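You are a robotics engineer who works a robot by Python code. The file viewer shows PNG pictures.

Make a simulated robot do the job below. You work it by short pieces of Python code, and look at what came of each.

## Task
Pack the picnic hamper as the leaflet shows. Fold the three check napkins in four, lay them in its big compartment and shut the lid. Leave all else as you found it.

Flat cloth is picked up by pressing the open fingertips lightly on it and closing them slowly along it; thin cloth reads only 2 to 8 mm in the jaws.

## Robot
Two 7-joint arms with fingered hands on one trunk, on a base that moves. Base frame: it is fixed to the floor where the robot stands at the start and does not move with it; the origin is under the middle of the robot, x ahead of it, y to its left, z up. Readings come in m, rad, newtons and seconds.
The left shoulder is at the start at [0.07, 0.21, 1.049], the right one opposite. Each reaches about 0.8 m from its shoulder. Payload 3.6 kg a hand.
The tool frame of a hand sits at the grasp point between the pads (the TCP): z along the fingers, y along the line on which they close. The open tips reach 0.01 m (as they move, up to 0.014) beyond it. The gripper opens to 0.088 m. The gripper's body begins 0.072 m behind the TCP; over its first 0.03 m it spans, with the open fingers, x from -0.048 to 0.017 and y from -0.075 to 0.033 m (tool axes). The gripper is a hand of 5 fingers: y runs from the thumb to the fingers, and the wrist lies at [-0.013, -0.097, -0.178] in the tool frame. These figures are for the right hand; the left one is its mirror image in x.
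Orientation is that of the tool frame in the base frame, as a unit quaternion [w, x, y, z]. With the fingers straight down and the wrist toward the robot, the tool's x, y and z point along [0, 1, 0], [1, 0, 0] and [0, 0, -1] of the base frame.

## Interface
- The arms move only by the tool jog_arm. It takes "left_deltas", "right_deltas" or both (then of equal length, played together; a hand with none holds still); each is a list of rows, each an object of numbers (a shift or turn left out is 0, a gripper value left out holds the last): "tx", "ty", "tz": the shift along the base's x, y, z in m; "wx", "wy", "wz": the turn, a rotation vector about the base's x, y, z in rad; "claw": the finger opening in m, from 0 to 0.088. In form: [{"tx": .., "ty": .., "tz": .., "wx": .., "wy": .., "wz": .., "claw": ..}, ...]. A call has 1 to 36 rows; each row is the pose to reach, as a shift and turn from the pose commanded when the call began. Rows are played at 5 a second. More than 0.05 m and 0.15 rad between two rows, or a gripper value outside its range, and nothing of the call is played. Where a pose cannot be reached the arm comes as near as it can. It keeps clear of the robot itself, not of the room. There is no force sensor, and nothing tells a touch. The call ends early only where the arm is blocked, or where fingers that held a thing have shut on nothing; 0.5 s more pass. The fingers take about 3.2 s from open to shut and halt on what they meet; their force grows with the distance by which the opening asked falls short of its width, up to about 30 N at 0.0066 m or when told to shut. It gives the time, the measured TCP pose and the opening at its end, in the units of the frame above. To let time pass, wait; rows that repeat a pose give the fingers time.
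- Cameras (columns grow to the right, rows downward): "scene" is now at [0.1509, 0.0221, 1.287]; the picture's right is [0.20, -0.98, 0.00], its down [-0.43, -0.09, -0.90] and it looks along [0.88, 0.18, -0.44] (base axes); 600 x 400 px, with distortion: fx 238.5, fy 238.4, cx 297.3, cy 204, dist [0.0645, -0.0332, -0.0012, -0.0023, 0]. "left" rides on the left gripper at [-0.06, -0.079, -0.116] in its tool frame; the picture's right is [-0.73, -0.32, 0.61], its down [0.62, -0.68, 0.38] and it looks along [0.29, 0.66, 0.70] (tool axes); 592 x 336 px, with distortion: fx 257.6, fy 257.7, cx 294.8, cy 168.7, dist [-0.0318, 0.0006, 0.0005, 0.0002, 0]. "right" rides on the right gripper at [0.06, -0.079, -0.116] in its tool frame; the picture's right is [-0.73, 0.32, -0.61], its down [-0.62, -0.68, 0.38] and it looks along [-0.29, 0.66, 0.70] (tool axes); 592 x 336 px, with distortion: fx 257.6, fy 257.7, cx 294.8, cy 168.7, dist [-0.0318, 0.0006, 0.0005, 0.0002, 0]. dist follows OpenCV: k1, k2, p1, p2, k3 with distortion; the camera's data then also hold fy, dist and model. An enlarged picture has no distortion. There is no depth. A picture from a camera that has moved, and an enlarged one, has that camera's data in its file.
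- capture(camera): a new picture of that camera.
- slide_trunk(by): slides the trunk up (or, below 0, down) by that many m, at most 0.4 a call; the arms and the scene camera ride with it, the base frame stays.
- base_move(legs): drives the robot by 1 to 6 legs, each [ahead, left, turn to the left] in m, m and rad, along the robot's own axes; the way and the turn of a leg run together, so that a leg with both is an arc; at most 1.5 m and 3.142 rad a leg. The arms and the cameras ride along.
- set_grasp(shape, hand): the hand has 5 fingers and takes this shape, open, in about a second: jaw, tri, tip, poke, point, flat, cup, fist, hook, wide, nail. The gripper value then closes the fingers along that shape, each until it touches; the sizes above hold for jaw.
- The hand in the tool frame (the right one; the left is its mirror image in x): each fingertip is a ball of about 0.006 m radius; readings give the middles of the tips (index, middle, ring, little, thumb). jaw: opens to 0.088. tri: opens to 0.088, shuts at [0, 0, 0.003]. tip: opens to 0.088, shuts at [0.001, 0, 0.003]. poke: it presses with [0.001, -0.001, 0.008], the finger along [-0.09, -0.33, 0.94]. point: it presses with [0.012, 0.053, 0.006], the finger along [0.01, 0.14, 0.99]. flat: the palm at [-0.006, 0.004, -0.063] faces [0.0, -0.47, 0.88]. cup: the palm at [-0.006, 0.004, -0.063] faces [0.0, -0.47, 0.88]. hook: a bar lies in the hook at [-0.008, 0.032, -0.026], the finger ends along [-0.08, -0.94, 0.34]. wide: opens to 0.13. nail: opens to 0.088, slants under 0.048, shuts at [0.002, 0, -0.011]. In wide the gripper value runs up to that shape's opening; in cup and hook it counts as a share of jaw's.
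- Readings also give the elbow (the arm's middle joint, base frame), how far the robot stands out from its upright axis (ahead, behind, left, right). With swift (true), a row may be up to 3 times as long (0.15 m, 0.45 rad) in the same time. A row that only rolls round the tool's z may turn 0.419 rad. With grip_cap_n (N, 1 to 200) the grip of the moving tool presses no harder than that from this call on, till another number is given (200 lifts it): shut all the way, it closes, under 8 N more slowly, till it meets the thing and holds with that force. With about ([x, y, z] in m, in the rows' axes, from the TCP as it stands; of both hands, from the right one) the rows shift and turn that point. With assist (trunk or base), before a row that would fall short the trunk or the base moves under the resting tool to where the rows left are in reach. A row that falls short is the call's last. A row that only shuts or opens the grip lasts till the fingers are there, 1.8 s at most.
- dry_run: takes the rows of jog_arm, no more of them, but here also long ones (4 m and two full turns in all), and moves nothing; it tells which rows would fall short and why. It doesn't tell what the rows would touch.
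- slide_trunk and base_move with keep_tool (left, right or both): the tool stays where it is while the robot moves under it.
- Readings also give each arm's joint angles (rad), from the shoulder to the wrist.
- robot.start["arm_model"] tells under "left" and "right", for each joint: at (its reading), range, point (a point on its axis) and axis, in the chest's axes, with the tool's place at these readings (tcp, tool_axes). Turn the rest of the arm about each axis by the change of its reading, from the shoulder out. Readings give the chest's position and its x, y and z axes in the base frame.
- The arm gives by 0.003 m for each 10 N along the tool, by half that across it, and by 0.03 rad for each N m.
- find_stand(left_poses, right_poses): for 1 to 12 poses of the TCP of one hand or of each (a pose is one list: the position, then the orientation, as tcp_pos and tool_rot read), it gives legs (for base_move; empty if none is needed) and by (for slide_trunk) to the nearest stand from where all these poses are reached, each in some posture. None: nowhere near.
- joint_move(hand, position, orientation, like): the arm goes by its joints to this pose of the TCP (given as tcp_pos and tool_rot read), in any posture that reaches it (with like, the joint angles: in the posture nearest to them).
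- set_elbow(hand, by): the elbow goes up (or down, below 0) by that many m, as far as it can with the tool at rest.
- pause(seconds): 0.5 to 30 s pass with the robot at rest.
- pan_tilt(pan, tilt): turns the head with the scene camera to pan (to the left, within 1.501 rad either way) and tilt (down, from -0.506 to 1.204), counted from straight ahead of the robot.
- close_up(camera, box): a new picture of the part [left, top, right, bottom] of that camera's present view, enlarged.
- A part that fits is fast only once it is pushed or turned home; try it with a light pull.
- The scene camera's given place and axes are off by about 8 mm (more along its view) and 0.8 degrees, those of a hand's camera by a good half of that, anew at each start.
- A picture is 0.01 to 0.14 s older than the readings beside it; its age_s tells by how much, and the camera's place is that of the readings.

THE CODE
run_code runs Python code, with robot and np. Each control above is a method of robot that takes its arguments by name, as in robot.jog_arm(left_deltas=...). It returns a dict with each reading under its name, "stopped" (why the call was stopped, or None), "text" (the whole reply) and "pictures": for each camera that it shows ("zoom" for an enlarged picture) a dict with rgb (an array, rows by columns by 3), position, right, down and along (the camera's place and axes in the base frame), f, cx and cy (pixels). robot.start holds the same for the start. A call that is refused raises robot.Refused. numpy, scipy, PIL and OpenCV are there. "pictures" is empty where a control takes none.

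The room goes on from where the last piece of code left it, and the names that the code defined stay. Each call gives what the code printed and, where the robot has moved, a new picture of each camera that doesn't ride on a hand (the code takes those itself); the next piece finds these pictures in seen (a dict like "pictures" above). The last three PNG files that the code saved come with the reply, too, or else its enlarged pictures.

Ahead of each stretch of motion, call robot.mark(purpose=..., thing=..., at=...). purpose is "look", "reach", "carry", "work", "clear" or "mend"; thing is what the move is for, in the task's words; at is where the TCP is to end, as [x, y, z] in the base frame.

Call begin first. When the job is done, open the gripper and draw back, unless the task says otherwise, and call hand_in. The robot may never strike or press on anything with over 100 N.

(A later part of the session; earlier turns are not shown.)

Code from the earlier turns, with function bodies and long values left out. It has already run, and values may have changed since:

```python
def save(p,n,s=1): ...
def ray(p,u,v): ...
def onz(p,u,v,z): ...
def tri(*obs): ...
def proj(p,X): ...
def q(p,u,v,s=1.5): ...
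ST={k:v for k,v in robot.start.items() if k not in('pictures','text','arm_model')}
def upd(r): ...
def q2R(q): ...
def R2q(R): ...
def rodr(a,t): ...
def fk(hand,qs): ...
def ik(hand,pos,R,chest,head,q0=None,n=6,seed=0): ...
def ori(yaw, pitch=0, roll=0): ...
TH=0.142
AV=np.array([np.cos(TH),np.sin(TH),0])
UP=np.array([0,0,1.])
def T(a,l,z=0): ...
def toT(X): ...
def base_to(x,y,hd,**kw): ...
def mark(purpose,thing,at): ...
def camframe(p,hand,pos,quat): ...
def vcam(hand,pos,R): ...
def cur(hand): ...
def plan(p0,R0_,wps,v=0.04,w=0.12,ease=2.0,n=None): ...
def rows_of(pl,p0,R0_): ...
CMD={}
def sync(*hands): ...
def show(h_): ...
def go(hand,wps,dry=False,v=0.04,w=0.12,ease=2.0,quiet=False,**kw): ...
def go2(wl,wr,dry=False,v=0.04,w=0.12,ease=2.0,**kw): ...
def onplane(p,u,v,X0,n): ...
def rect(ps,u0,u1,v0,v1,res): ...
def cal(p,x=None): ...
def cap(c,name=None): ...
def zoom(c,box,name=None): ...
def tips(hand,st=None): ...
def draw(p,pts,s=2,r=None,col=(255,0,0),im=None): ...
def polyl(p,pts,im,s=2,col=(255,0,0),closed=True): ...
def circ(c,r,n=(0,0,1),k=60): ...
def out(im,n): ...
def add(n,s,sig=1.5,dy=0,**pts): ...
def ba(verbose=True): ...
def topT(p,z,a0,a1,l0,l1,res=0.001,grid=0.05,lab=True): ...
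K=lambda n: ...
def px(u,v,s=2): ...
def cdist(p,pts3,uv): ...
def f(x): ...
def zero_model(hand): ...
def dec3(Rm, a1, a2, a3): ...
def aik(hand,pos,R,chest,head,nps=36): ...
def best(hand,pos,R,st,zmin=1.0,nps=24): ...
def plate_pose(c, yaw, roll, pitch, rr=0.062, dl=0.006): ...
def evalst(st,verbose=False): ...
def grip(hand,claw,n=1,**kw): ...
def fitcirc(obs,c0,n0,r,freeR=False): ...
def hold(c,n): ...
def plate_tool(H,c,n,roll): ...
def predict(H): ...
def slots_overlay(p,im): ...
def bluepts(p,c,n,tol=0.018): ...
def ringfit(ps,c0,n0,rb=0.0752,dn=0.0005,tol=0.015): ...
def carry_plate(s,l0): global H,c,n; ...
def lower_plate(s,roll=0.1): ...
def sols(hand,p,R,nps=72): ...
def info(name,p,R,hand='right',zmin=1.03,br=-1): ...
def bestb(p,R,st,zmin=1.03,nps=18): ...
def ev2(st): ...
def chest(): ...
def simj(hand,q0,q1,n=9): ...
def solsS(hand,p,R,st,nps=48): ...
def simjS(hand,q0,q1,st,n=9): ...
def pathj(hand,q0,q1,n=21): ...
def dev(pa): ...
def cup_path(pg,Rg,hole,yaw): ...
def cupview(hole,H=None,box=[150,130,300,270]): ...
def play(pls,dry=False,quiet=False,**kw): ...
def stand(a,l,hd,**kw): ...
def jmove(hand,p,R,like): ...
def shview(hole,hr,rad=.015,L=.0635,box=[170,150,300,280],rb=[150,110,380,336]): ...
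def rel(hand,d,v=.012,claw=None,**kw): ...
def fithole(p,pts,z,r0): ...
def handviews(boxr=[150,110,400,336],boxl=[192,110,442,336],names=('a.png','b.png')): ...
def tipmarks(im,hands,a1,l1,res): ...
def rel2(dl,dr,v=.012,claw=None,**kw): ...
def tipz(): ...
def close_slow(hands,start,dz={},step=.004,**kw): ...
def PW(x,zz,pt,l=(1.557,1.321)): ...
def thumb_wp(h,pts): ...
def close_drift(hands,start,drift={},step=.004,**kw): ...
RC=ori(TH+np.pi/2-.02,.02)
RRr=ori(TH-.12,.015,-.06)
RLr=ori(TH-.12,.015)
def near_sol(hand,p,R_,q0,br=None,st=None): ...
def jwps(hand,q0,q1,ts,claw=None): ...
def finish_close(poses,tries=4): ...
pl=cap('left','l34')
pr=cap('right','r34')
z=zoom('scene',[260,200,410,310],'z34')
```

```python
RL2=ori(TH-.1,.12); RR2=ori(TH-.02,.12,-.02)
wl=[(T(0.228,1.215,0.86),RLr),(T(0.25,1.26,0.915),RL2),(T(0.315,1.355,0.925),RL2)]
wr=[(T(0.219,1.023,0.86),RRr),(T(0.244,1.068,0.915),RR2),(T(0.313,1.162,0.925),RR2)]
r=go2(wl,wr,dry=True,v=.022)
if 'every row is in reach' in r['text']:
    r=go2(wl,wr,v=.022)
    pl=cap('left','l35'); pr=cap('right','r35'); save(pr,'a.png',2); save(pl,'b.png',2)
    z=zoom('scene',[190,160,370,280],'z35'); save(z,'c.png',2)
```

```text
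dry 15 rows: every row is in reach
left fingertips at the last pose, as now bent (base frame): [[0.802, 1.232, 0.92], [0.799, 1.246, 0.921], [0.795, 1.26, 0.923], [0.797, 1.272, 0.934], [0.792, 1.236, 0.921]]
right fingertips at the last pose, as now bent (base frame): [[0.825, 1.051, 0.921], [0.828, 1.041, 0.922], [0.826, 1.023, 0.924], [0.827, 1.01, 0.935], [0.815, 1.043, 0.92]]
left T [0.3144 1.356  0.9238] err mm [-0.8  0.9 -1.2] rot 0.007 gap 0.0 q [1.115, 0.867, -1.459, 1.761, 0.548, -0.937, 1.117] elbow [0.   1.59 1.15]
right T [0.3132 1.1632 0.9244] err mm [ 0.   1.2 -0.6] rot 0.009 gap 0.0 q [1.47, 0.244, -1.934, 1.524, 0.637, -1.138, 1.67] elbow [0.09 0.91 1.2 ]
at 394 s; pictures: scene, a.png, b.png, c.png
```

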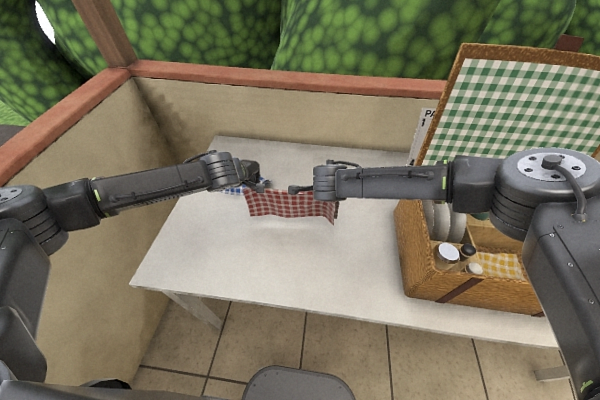

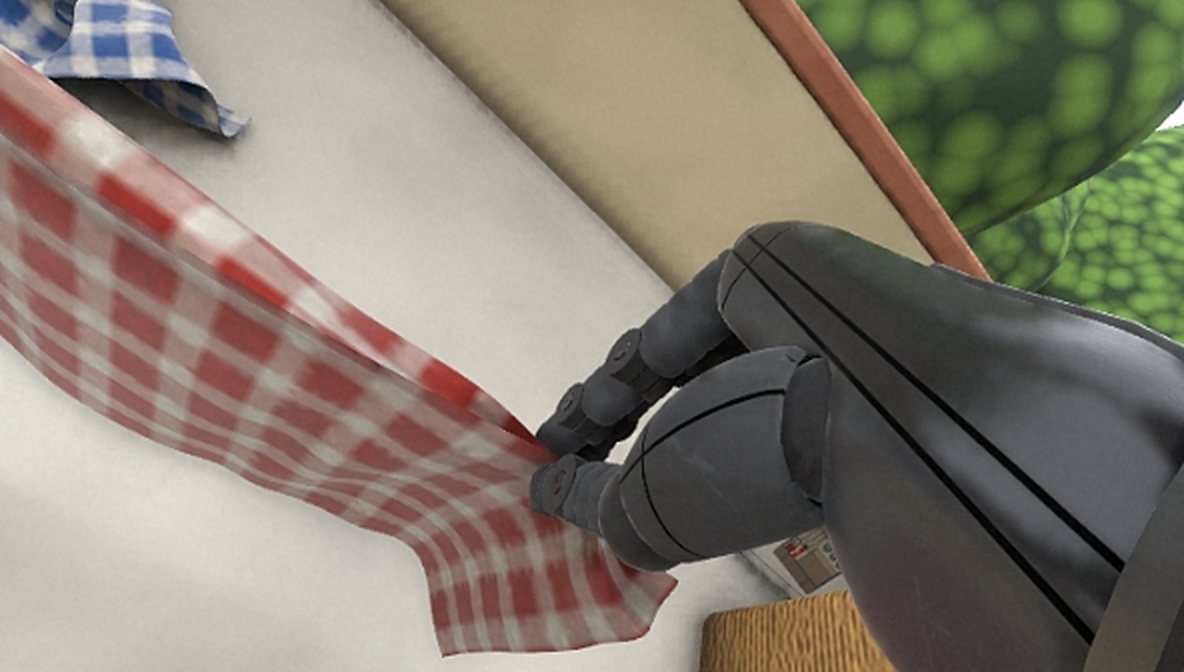

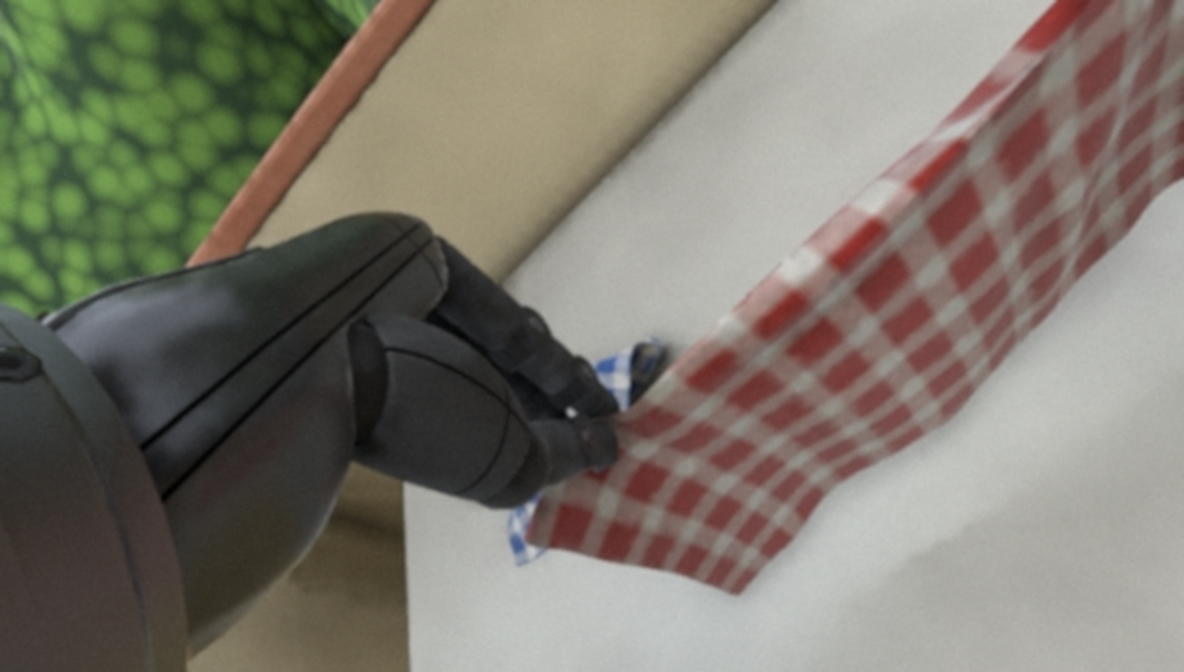

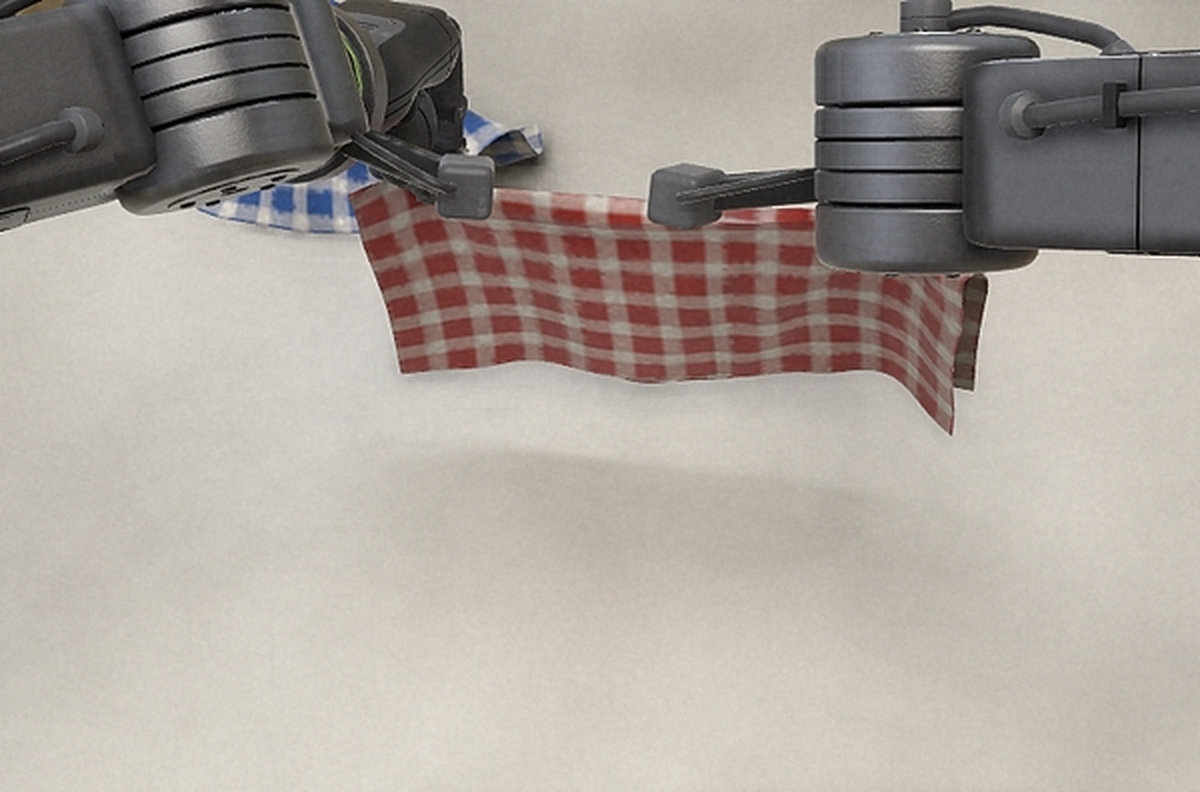

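```python
for nm,p_,a_,b_ in [('near R',pr,(442,657),(952,434)),('near L',pl,(738,595),(402,373)),('top L',pl,(527,540),(352,192)),('top R',pr,(678,580),(985,280))]:
    X,e=tri((p_,*px(*a_)),(z,*px(*b_))); print(nm,np.round(toT(X),3),e)
print('far R',[np.round(toT(onz(z,*px(974,390),zz)),3) for zz in(.78,.795,.81)])
```

```text
near R [0.289 1.117 0.796] [0.0009, 0.0009]
near L [0.306 1.391 0.78 ] [0.001, 0.001]
top L [0.302 1.391 0.921] [0.0019, 0.0019]
top R [0.297 1.116 0.918] [0.0065, 0.0065]
far R [array([0.328, 1.105, 0.78 ]), array([0.318, 1.106, 0.795]), array([0.307, 1.108, 0.81 ])]
at 394 s; pictures: none, as the robot has not moved
```

```python
path=[(0.33,0.897),(0.29,0.877),(0.205,0.83),(0.125,0.777)]
wl=[(T(a,1.355,zz),RL2) for a,zz in path]; wr=[(T(a-.002,1.162,zz),RR2) for a,zz in path]
r=go2(wl,wr,dry=True,v=.018)
if 'every row is in reach' in r['text']:
    mark('work','red check napkin (first fold)',wr[-1][0])
    r=go2(wl,wr,v=.018)
    pl=cap('left','l36'); pr=cap('right','r36'); save(pr,'a.png',2); save(pl,'b.png',2)
    z=zoom('scene',[190,200,370,320],'z36'); save(z,'c.png',2)
```

```text
dry 18 rows: every row is in reach
left fingertips at the last pose, as now bent (base frame): [[0.614, 1.205, 0.772], [0.611, 1.219, 0.773], [0.607, 1.233, 0.775], [0.607, 1.246, 0.786], [0.603, 1.209, 0.773]]
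right fingertips at the last pose, as now bent (base frame): [[0.637, 1.024, 0.773], [0.64, 1.014, 0.774], [0.638, 0.996, 0.776], [0.639, 0.983, 0.787], [0.627, 1.016, 0.772]]
left T [0.1238 1.3557 0.7758] err mm [-1.3  0.5 -1.2] rot 0.007 gap 0.0 q [0.593, 0.984, -1.562, 2.019, -0.202, -0.986, 1.616] elbow [-0.09  1.62  1.08]
right T [0.1234 1.1628 0.7765] err mm [ 0.3  0.9 -0.5] rot 0.009 gap 0.0 q [1.21, 0.143, -2.286, 1.791, 0.251, -1.415, 2.25] elbow [0.07 0.93 1.12]
at 398 s; pictures: scene, a.png, b.png, c.png
```

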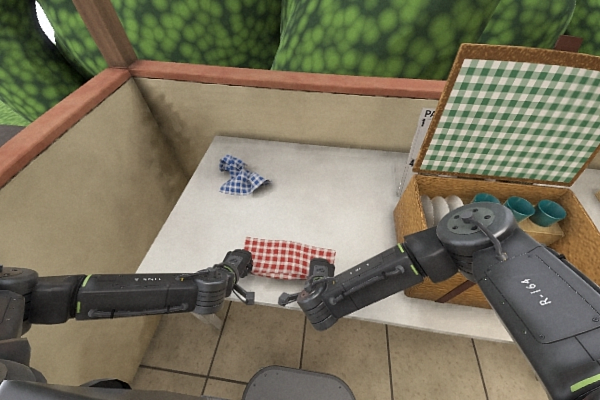

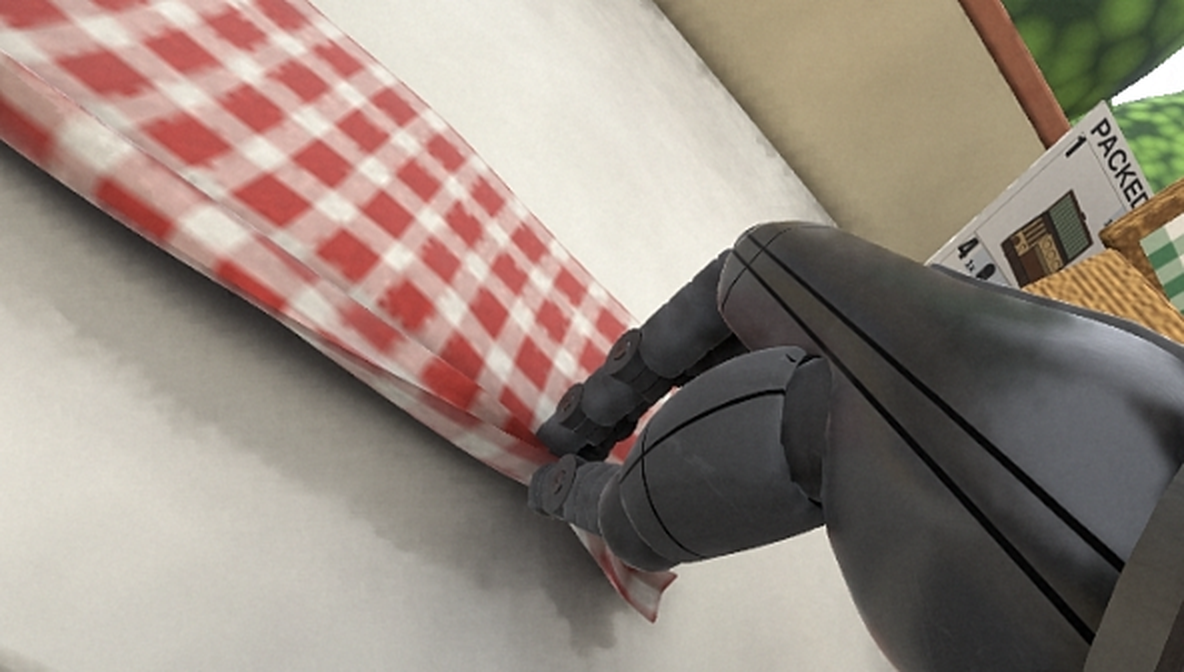

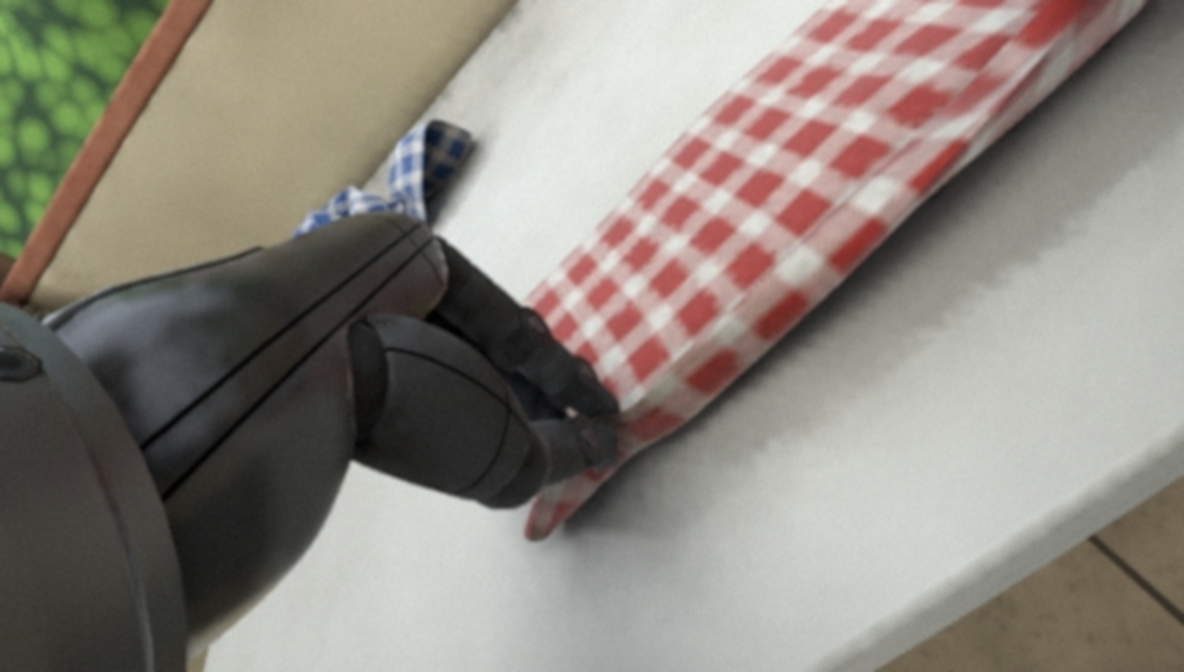

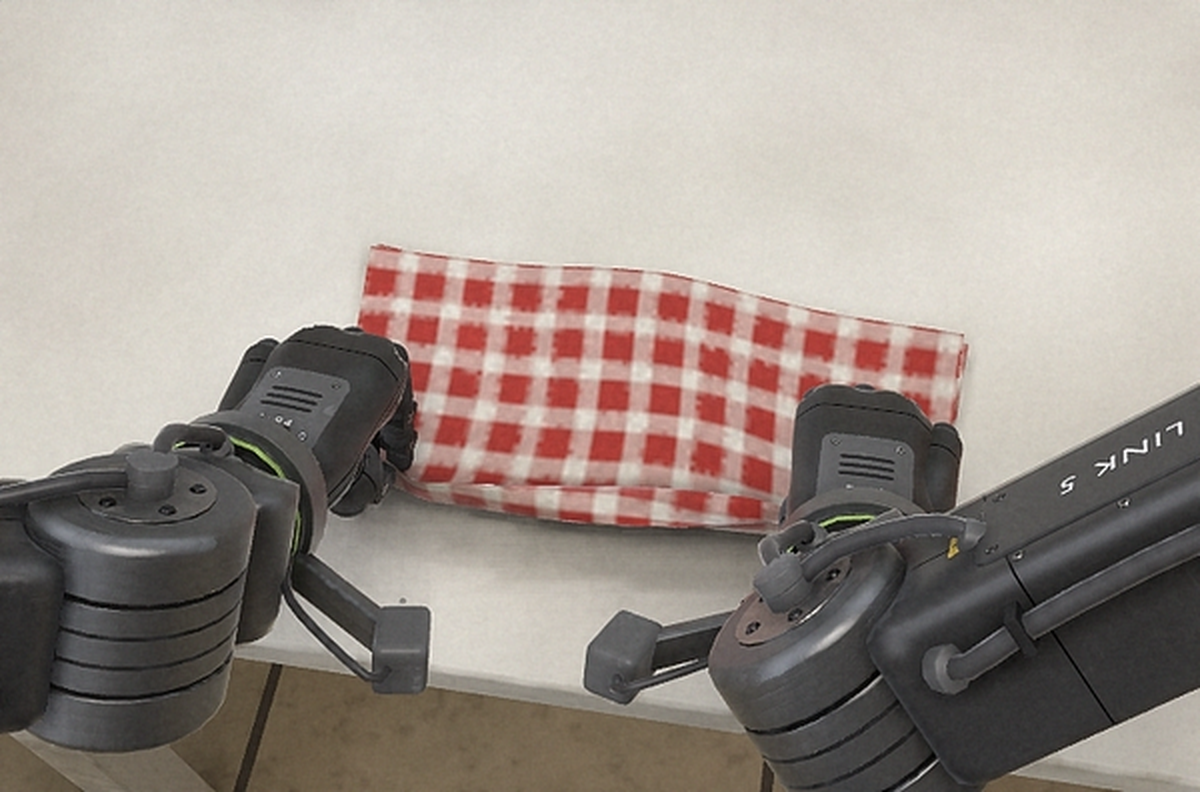

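```python
mark('clear','red check napkin',T(0.125,1.162,0.81))
pl_,pr_=CMD['left'][0],CMD['right'][0]
ds=(0.0,.002,.005,.011,.02,.033)
r=play({'left':[(pl_+d*UP,RL2,.035) for d in ds],'right':[(pr_+d*UP+.2*d*AV,RR2,.035) for d in ds]})
z=zoom('scene',[190,200,370,320],'z37'); pr=cap('right','r37'); save(pr,'b.png',2)
out(topT(z,.757,0.06,0.30,1.06,1.44,res=.0004,grid=.025),'a.png')
q0=np.array(ST['right_joint angles'])
s1=near_sol('right',T(0.185,1.252,0.82),RC,[1.3,.3,-1.9,1.3,-1.1,.55,2.4],1); print(s1[0],s1[1].round(2),toT(s1[2]).round(2))
simj('right',q0,s1[1],9)
```

```text
left T [0.1241 1.3561 0.8088] err mm [-1.1  0.9 -1.2] rot 0.006 gap 0.035 q [0.637, 1.035, -1.55, 2.128, -0.133, -1.037, 1.567] elbow [-0.09  1.63  1.1 ]
right T [0.1294 1.1628 0.8094] err mm [-0.3  0.8 -0.6] rot 0.009 gap 0.0357 q [1.351, 0.11, -2.33, 1.881, 0.356, -1.415, 2.311] elbow [0.08 0.94 1.16]
0.5695365036060647 [ 1.27  0.17 -1.98  1.29 -1.27  0.47  2.43] [0.08 0.93 1.14]
0.0 tcp [0.129 1.163 0.811] fing [0.184 1.161 0.818] cam [0.038 1.227 0.915] wr [0.01  1.156 0.975] el [0.09 0.94 1.16]
0.12 tcp [0.152 1.224 0.822] fing [0.206 1.23  0.832] cam [0.049 1.248 0.932] wr [0.033 1.163 0.975] el [0.09 0.94 1.16]
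0.25 tcp [0.165 1.274 0.841] fing [0.216 1.29  0.855] cam [0.055 1.26  0.947] wr [0.056 1.167 0.976] el [0.08 0.94 1.15]
0.38 tcp [0.168 1.31  0.86 ] fing [0.213 1.335 0.878] cam [0.059 1.263 0.956] wr [0.08  1.17  0.978] el [0.08 0.94 1.15]
0.5 tcp [0.164 1.331 0.871] fing [0.202 1.365 0.892] cam [0.064 1.257 0.959] wr [0.103 1.171 0.98 ] el [0.08 0.93 1.15]
0.62 tcp [0.16  1.335 0.871] fing [0.188 1.377 0.893] cam [0.072 1.245 0.956] wr [0.127 1.17  0.984] el [0.08 0.93 1.15]
0.75 tcp [0.159 1.323 0.859] fing [0.177 1.372 0.878] cam [0.084 1.225 0.949] wr [0.15  1.166 0.987] el [0.08 0.93 1.15]
0.88 tcp [0.167 1.295 0.84 ] fing [0.175 1.348 0.852] cam [0.101 1.201 0.941] wr [0.173 1.16  0.992] el [0.08 0.93 1.15]
1.0 tcp [0.185 1.252 0.82 ] fing [0.186 1.307 0.821] cam [0.123 1.172 0.934] wr [0.196 1.152 0.996] el [0.08 0.93 1.14]
at 401 s; pictures: scene, b.png, a.png
```

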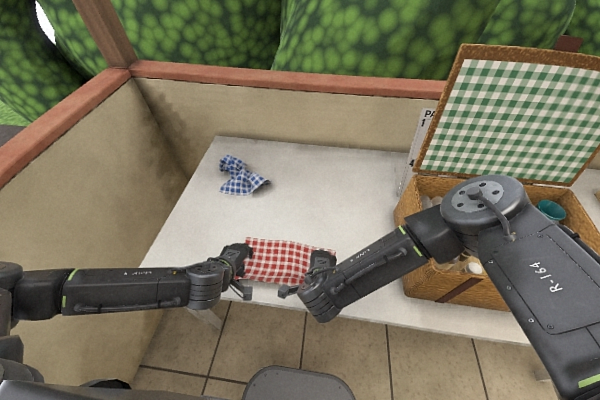

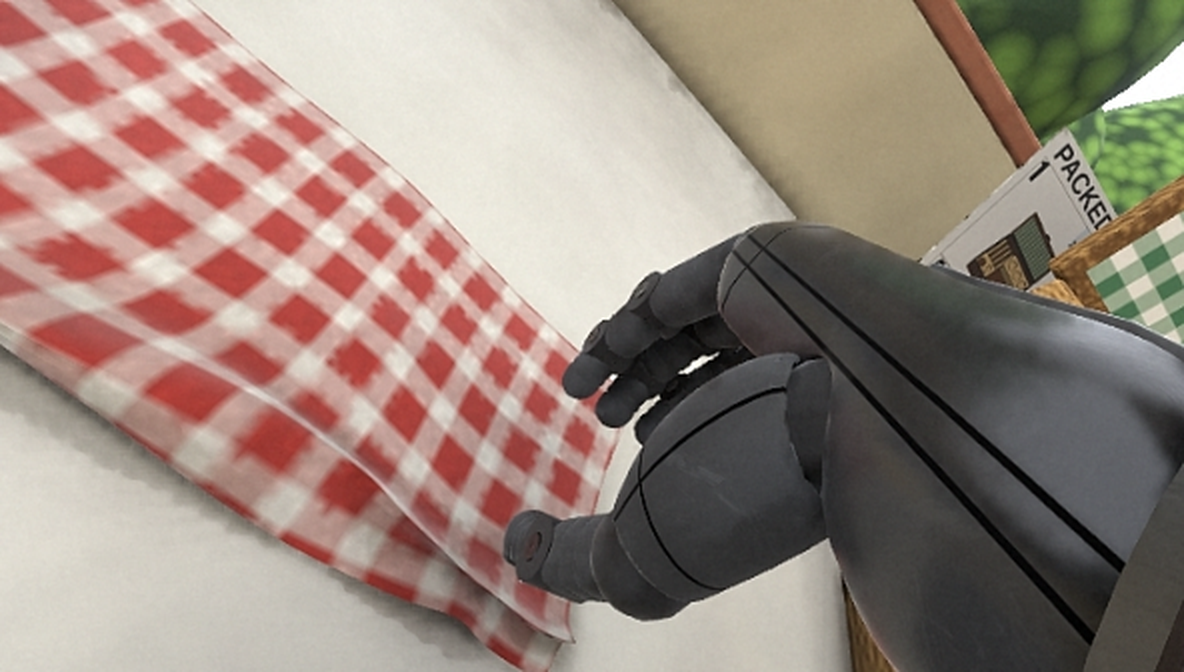

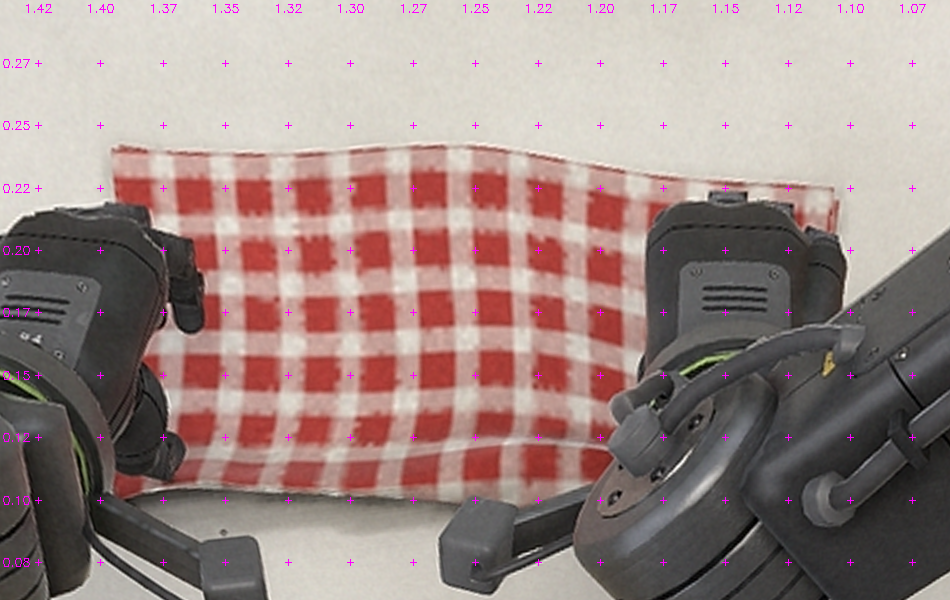

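```python
s1=near_sol('right',T(0.168,1.251,0.81),RC,[1.3,.2,-2.0,1.3,-1.2,.5,2.4],1); print(s1[0],s1[1].round(2))
wr=jwps('right',q0,s1[1],[.2,.4,.6,.8],.055)+[(T(0.168,1.251,0.81),RC,.055)]
PR=plan(*CMD['right'],wr,.03,.13,2.0); PL=plan(*CMD['left'],[(T(0.135,1.42,0.88),ori(TH,.4)),(T(0.15,1.47,0.99),ori(TH,.8),.045)],.04,.13,2.0)
PR=[(CMD['right'][0],CMD['right'][1],None)]*2+PR
PL=PL+[PL[-1]]*(len(PR)-len(PL)); print(len(PR),len(PL))
r=play({'left':PL,'right':PR},dry=True)
if 'every row is in reach' in r['text']:
    mark('reach','red check napkin (its middle, for the second fold)',T(0.168,1.251,0.76))
    r=play({'left':PL,'right':PR})
    z=zoom('scene',[190,200,370,320],'z38'); pr=cap('right','r38'); save(pr,'b.png',2)
    out(tipmarks(topT(z,.757,0.06,0.30,1.06,1.44,res=.0004,grid=.025),['right'],.30,1.44,.0004),'a.png')
```

```text
0.5001971899799305 [ 1.29  0.17 -2.06  1.34 -1.31  0.39  2.5 ]
20 20
dry 20 rows: every row is in reach
left fingertips at the last pose, as now bent (base frame): [[0.638, 1.325, 1.004], [0.637, 1.339, 1.003], [0.632, 1.352, 1.006], [0.624, 1.364, 1.014], [0.604, 1.325, 0.97]]
right fingertips at the last pose, as now bent (base frame): [[0.661, 1.136, 0.807], [0.675, 1.137, 0.807], [0.688, 1.14, 0.81], [0.701, 1.142, 0.82], [0.671, 1.088, 0.806]]
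left T [0.1494 1.4712 0.9885] err mm [-0.8  1.1 -1.5] rot 0.007 gap 0.0439 q [0.518, 1.541, -1.44, 2.391, -0.934, -1.105, 2.131] elbow [-0.17  1.69  1.21]
right T [0.168  1.2514 0.8093] err mm [-0.1  0.4 -0.7] rot 0.006 gap 0.0541 q [1.456, 0.061, -2.337, 1.356, -0.668, 0.202, 2.105] elbow [0.09 0.96 1.19]
at 405 s; pictures: scene, b.png, a.png
```

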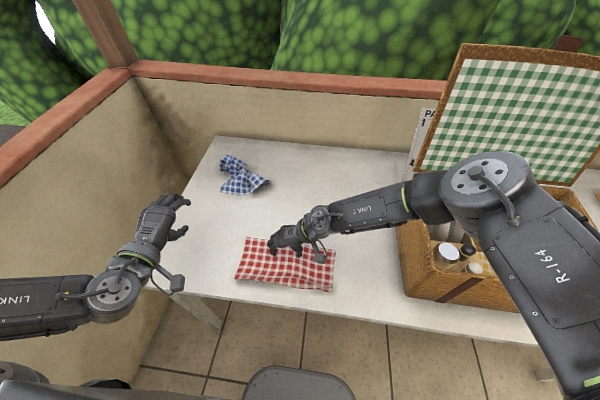

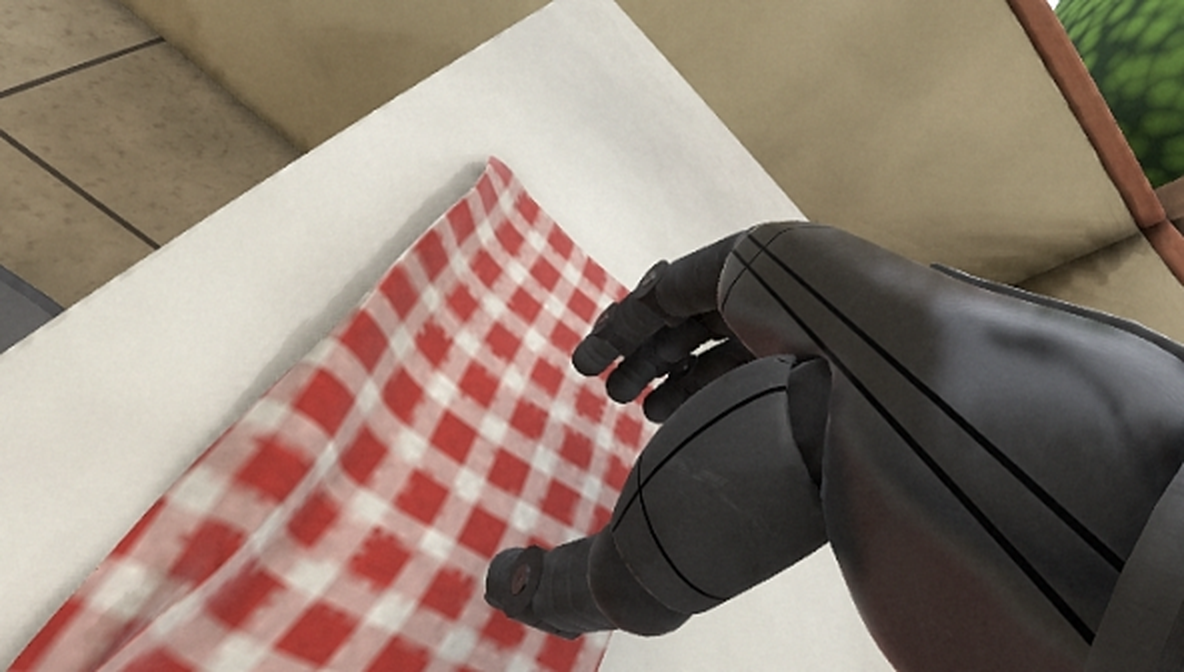

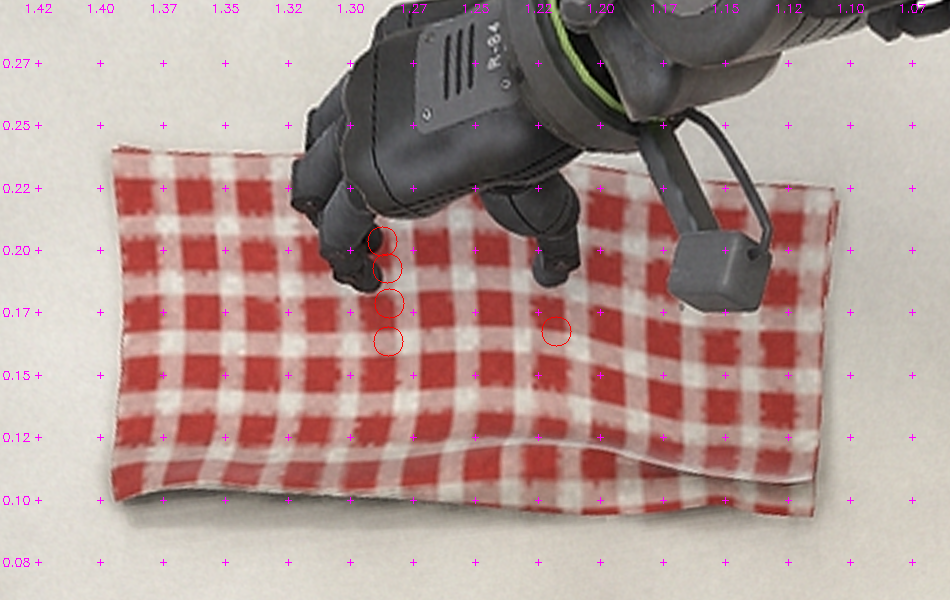

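```python
RC2=ori(TH+np.pi/2-.05,.02)
r=go('right',[(T(0.166,1.2505,0.775),RC2,.055),(T(0.166,1.2505,0.7595),RC2,.055,.008)],v=.018)
tz=[toT(t)[2] for t in tips('right')]; print(np.round(tz,4))
if r['ok'] and abs(min(tz[:2])-tz[4])<0.0015:
    mark('work','red check napkin (second fold)',T(0.166,1.2505,0.93))
    r=close_drift(['right'],.055,{},grip_cap_n=20,step=.004)
    if r['stopped']: r=finish_close({'right':(T(0.166,1.2505,0.7595),RC2)})
    print([np.round(toT(t),4).tolist() for t in tips('right')])
zr=zoom('right',[170,130,420,336],'zr39'); out(draw(zr,tips('right'),r=.006),'a.png')
z=zoom('scene',[210,205,360,305],'z39'); save(z,'b.png',2)
```

```text
right T [0.1659 1.2513 0.7611] err mm [-0.3  0.8  1.6] rot 0.002 gap 0.0541 q [1.306, 0.037, -2.316, 1.203, -0.674, 0.208, 2.037] elbow [0.08 0.96 1.14]
[0.7587 0.7586 0.7623 0.7716 0.7581]
right T [0.1657 1.2517 0.7606] err mm [-0.5  1.2  1.1] rot 0.006 gap 0.0068 q [1.299, 0.042, -2.307, 1.201, -0.675, 0.209, 2.028] elbow [0.08 0.96 1.14]
[[0.1623, 1.2627, 0.7582], [0.175, 1.2571, 0.7595], [0.1889, 1.2563, 0.76], [0.2021, 1.2566, 0.7712], [0.1635, 1.2518, 0.761]]
at 412 s; pictures: scene, a.png, b.png
```

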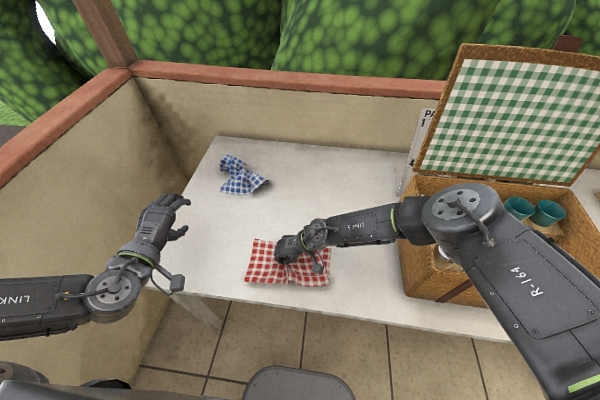

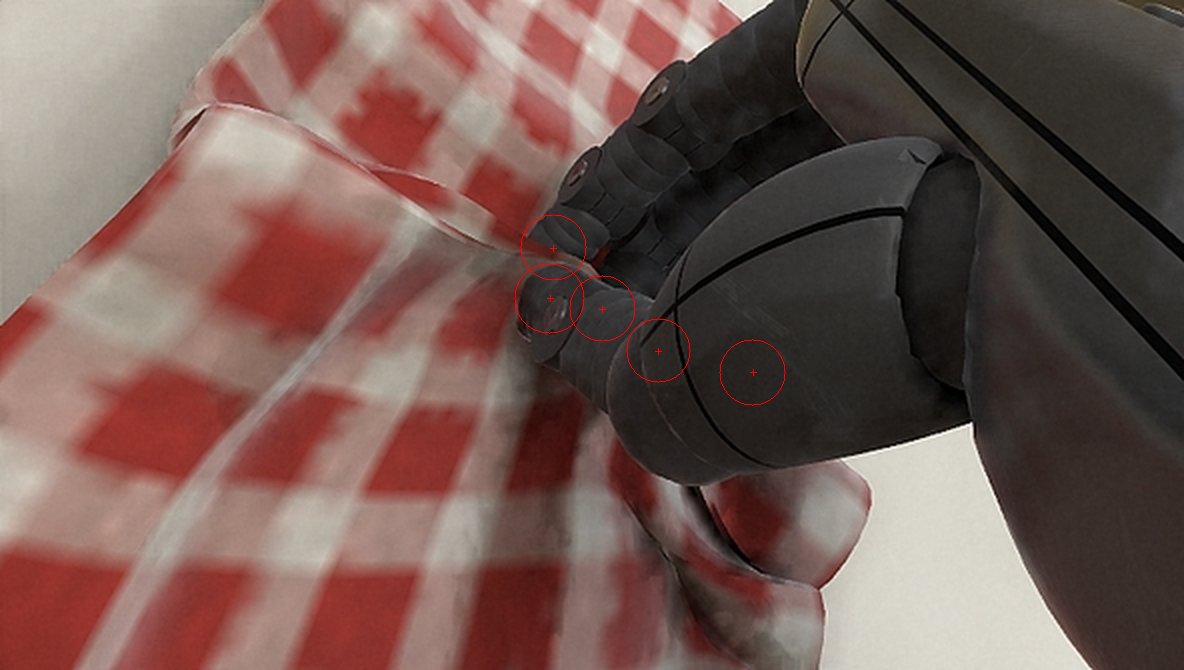

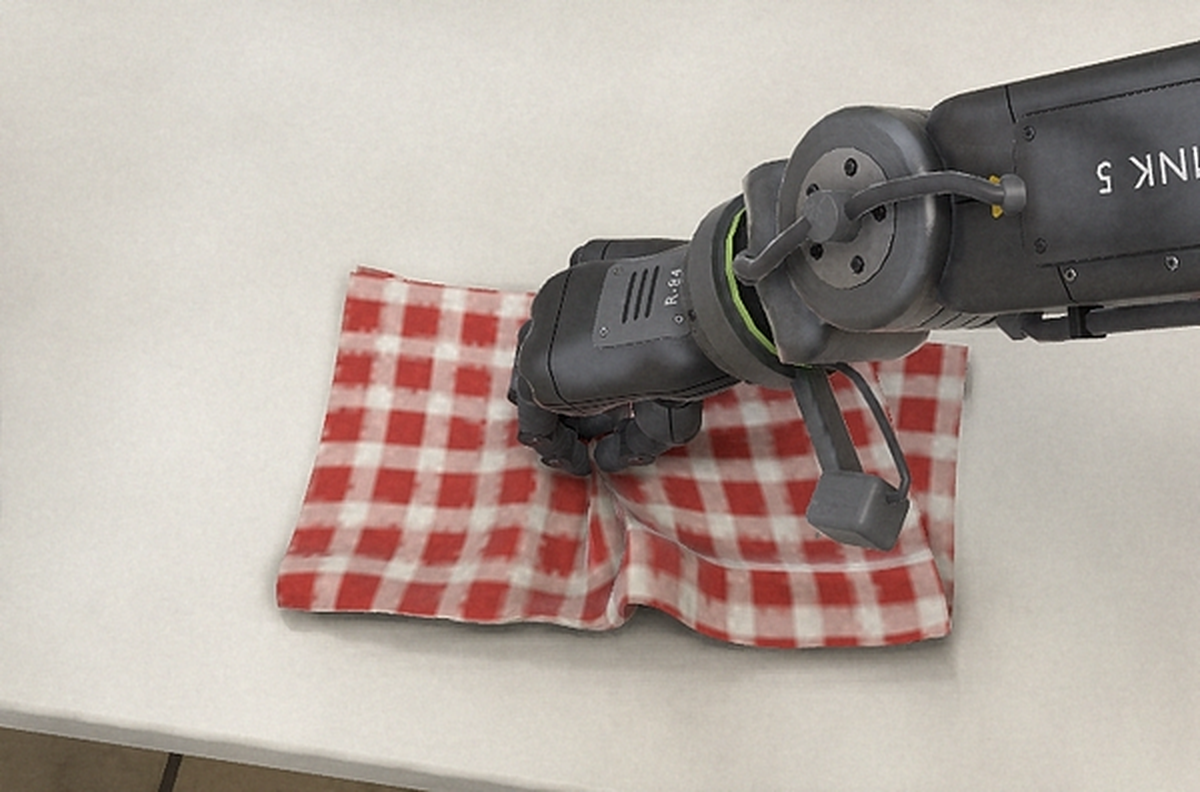

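```python
RC0=ori(TH+np.pi/2-.05,.0)
r=go('right',[(T(0.166,1.2505,0.82),RC0)],v=.012)
pr=cap('right','r40'); save(pr,'a.png',2)
z=zoom('scene',[210,200,360,300],'z40'); save(z,'b.png',2)
pl=cap('left','l40'); save(pl,'c.png',2)
```

```text
right T [0.1663 1.2514 0.8192] err mm [ 0.1  0.9 -0.8] rot 0.005 gap 0.0048 q [1.518, 0.035, -2.386, 1.405, -0.689, 0.159, 2.213] elbow [0.1  0.96 1.21]
at 414 s; pictures: scene, a.png, b.png, c.png
```

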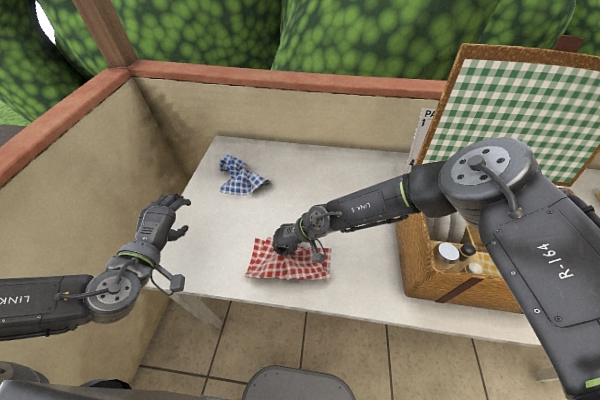

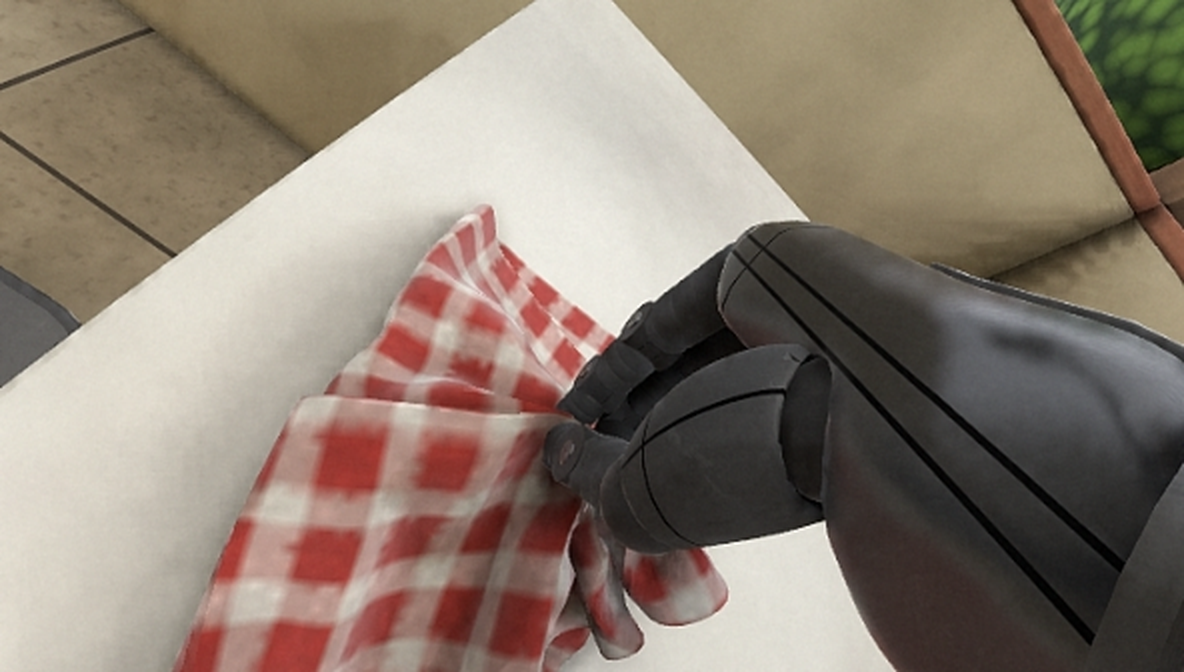

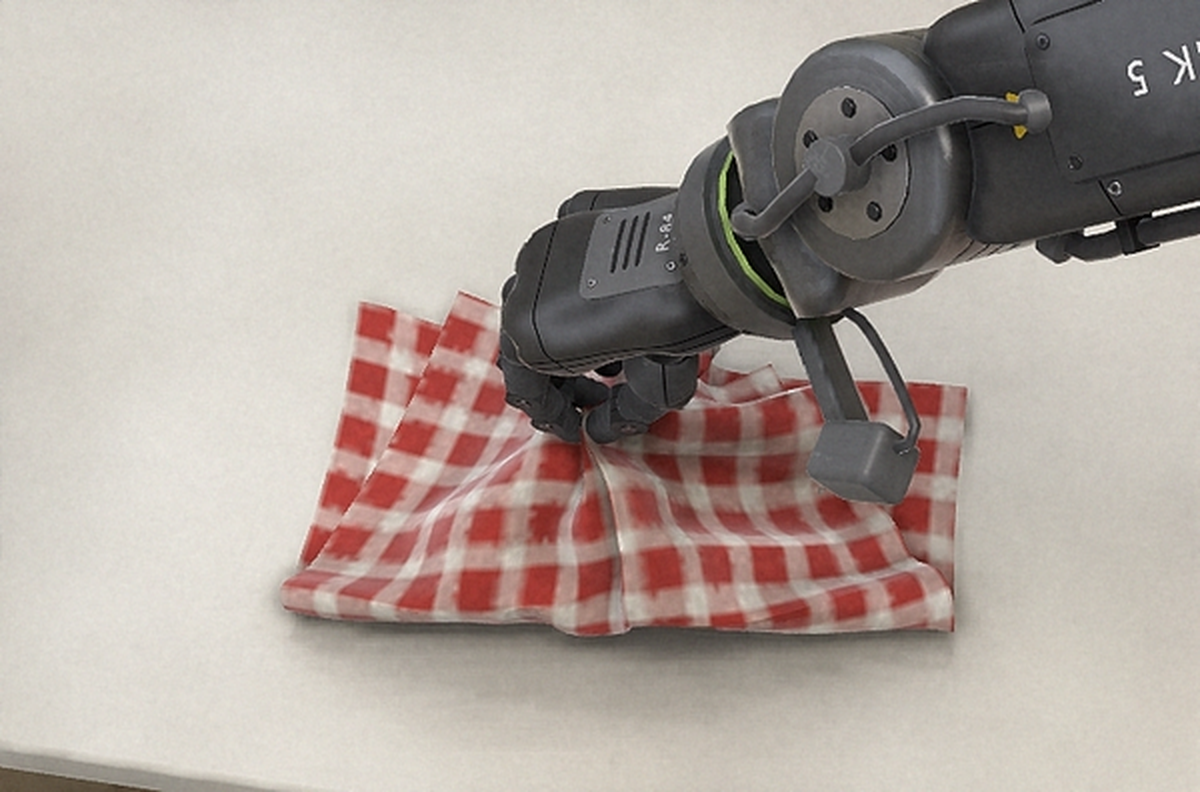

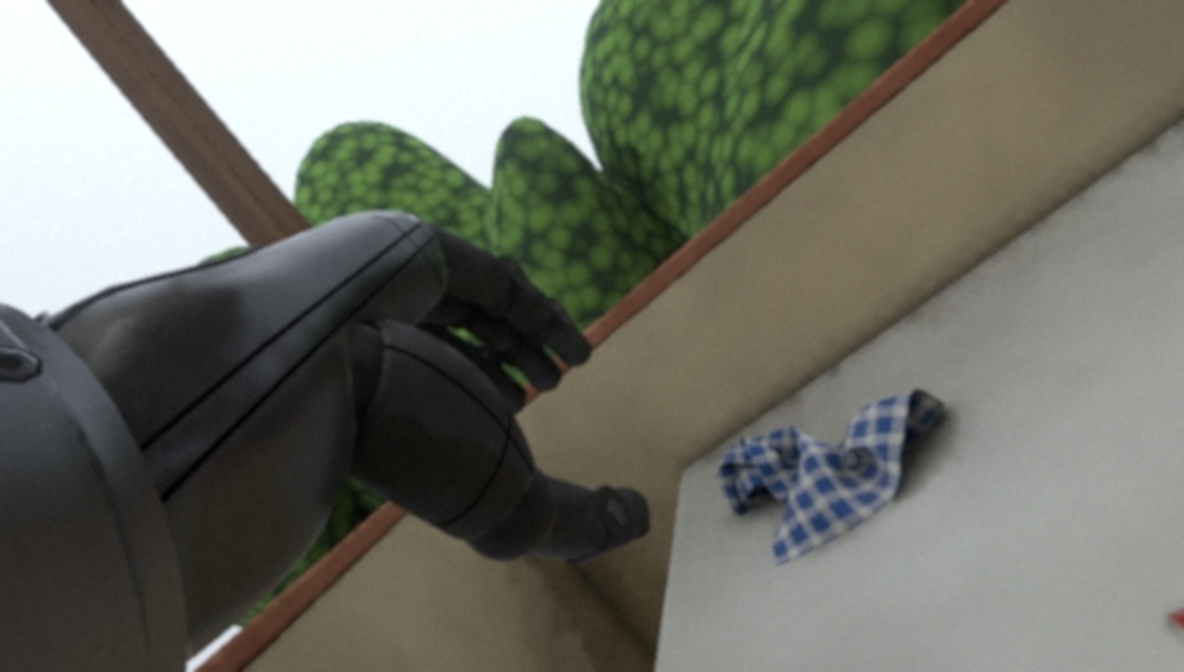

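```python
mark('mend','red check napkin (only its upper layer was pinched)',T(0.17,1.2505,0.80))
r=go('right',[(T(0.178,1.2505,0.772),RC0)],v=.014)
p0=CMD['right'][0]
r=play({'right':[(p0+d*UP,RC0,.06) for d in (0,0,0,.001,.003,.006,.012,.022,.035)]})
pr=cap('right','r41'); save(pr,'b.png',2)
z=zoom('scene',[190,200,370,320],'z41')
out(tipmarks(topT(z,.757,0.06,0.30,1.06,1.44,res=.0004,grid=.025),['right'],.30,1.44,.0004),'a.png')
```

```text
right T [0.1783 1.2515 0.7716] err mm [ 0.2  1.  -0.4] rot 0.006 gap 0.0048 q [1.328, 0.031, -2.302, 1.185, -0.709, 0.25, 2.082] elbow [0.08 0.97 1.15]
right T [0.1785 1.2511 0.8056] err mm [ 0.4  0.7 -1.4] rot 0.005 gap 0.0578 q [1.45, 0.04, -2.346, 1.307, -0.682, 0.216, 2.147] elbow [0.09 0.96 1.19]
at 419 s; pictures: scene, b.png, a.png
```

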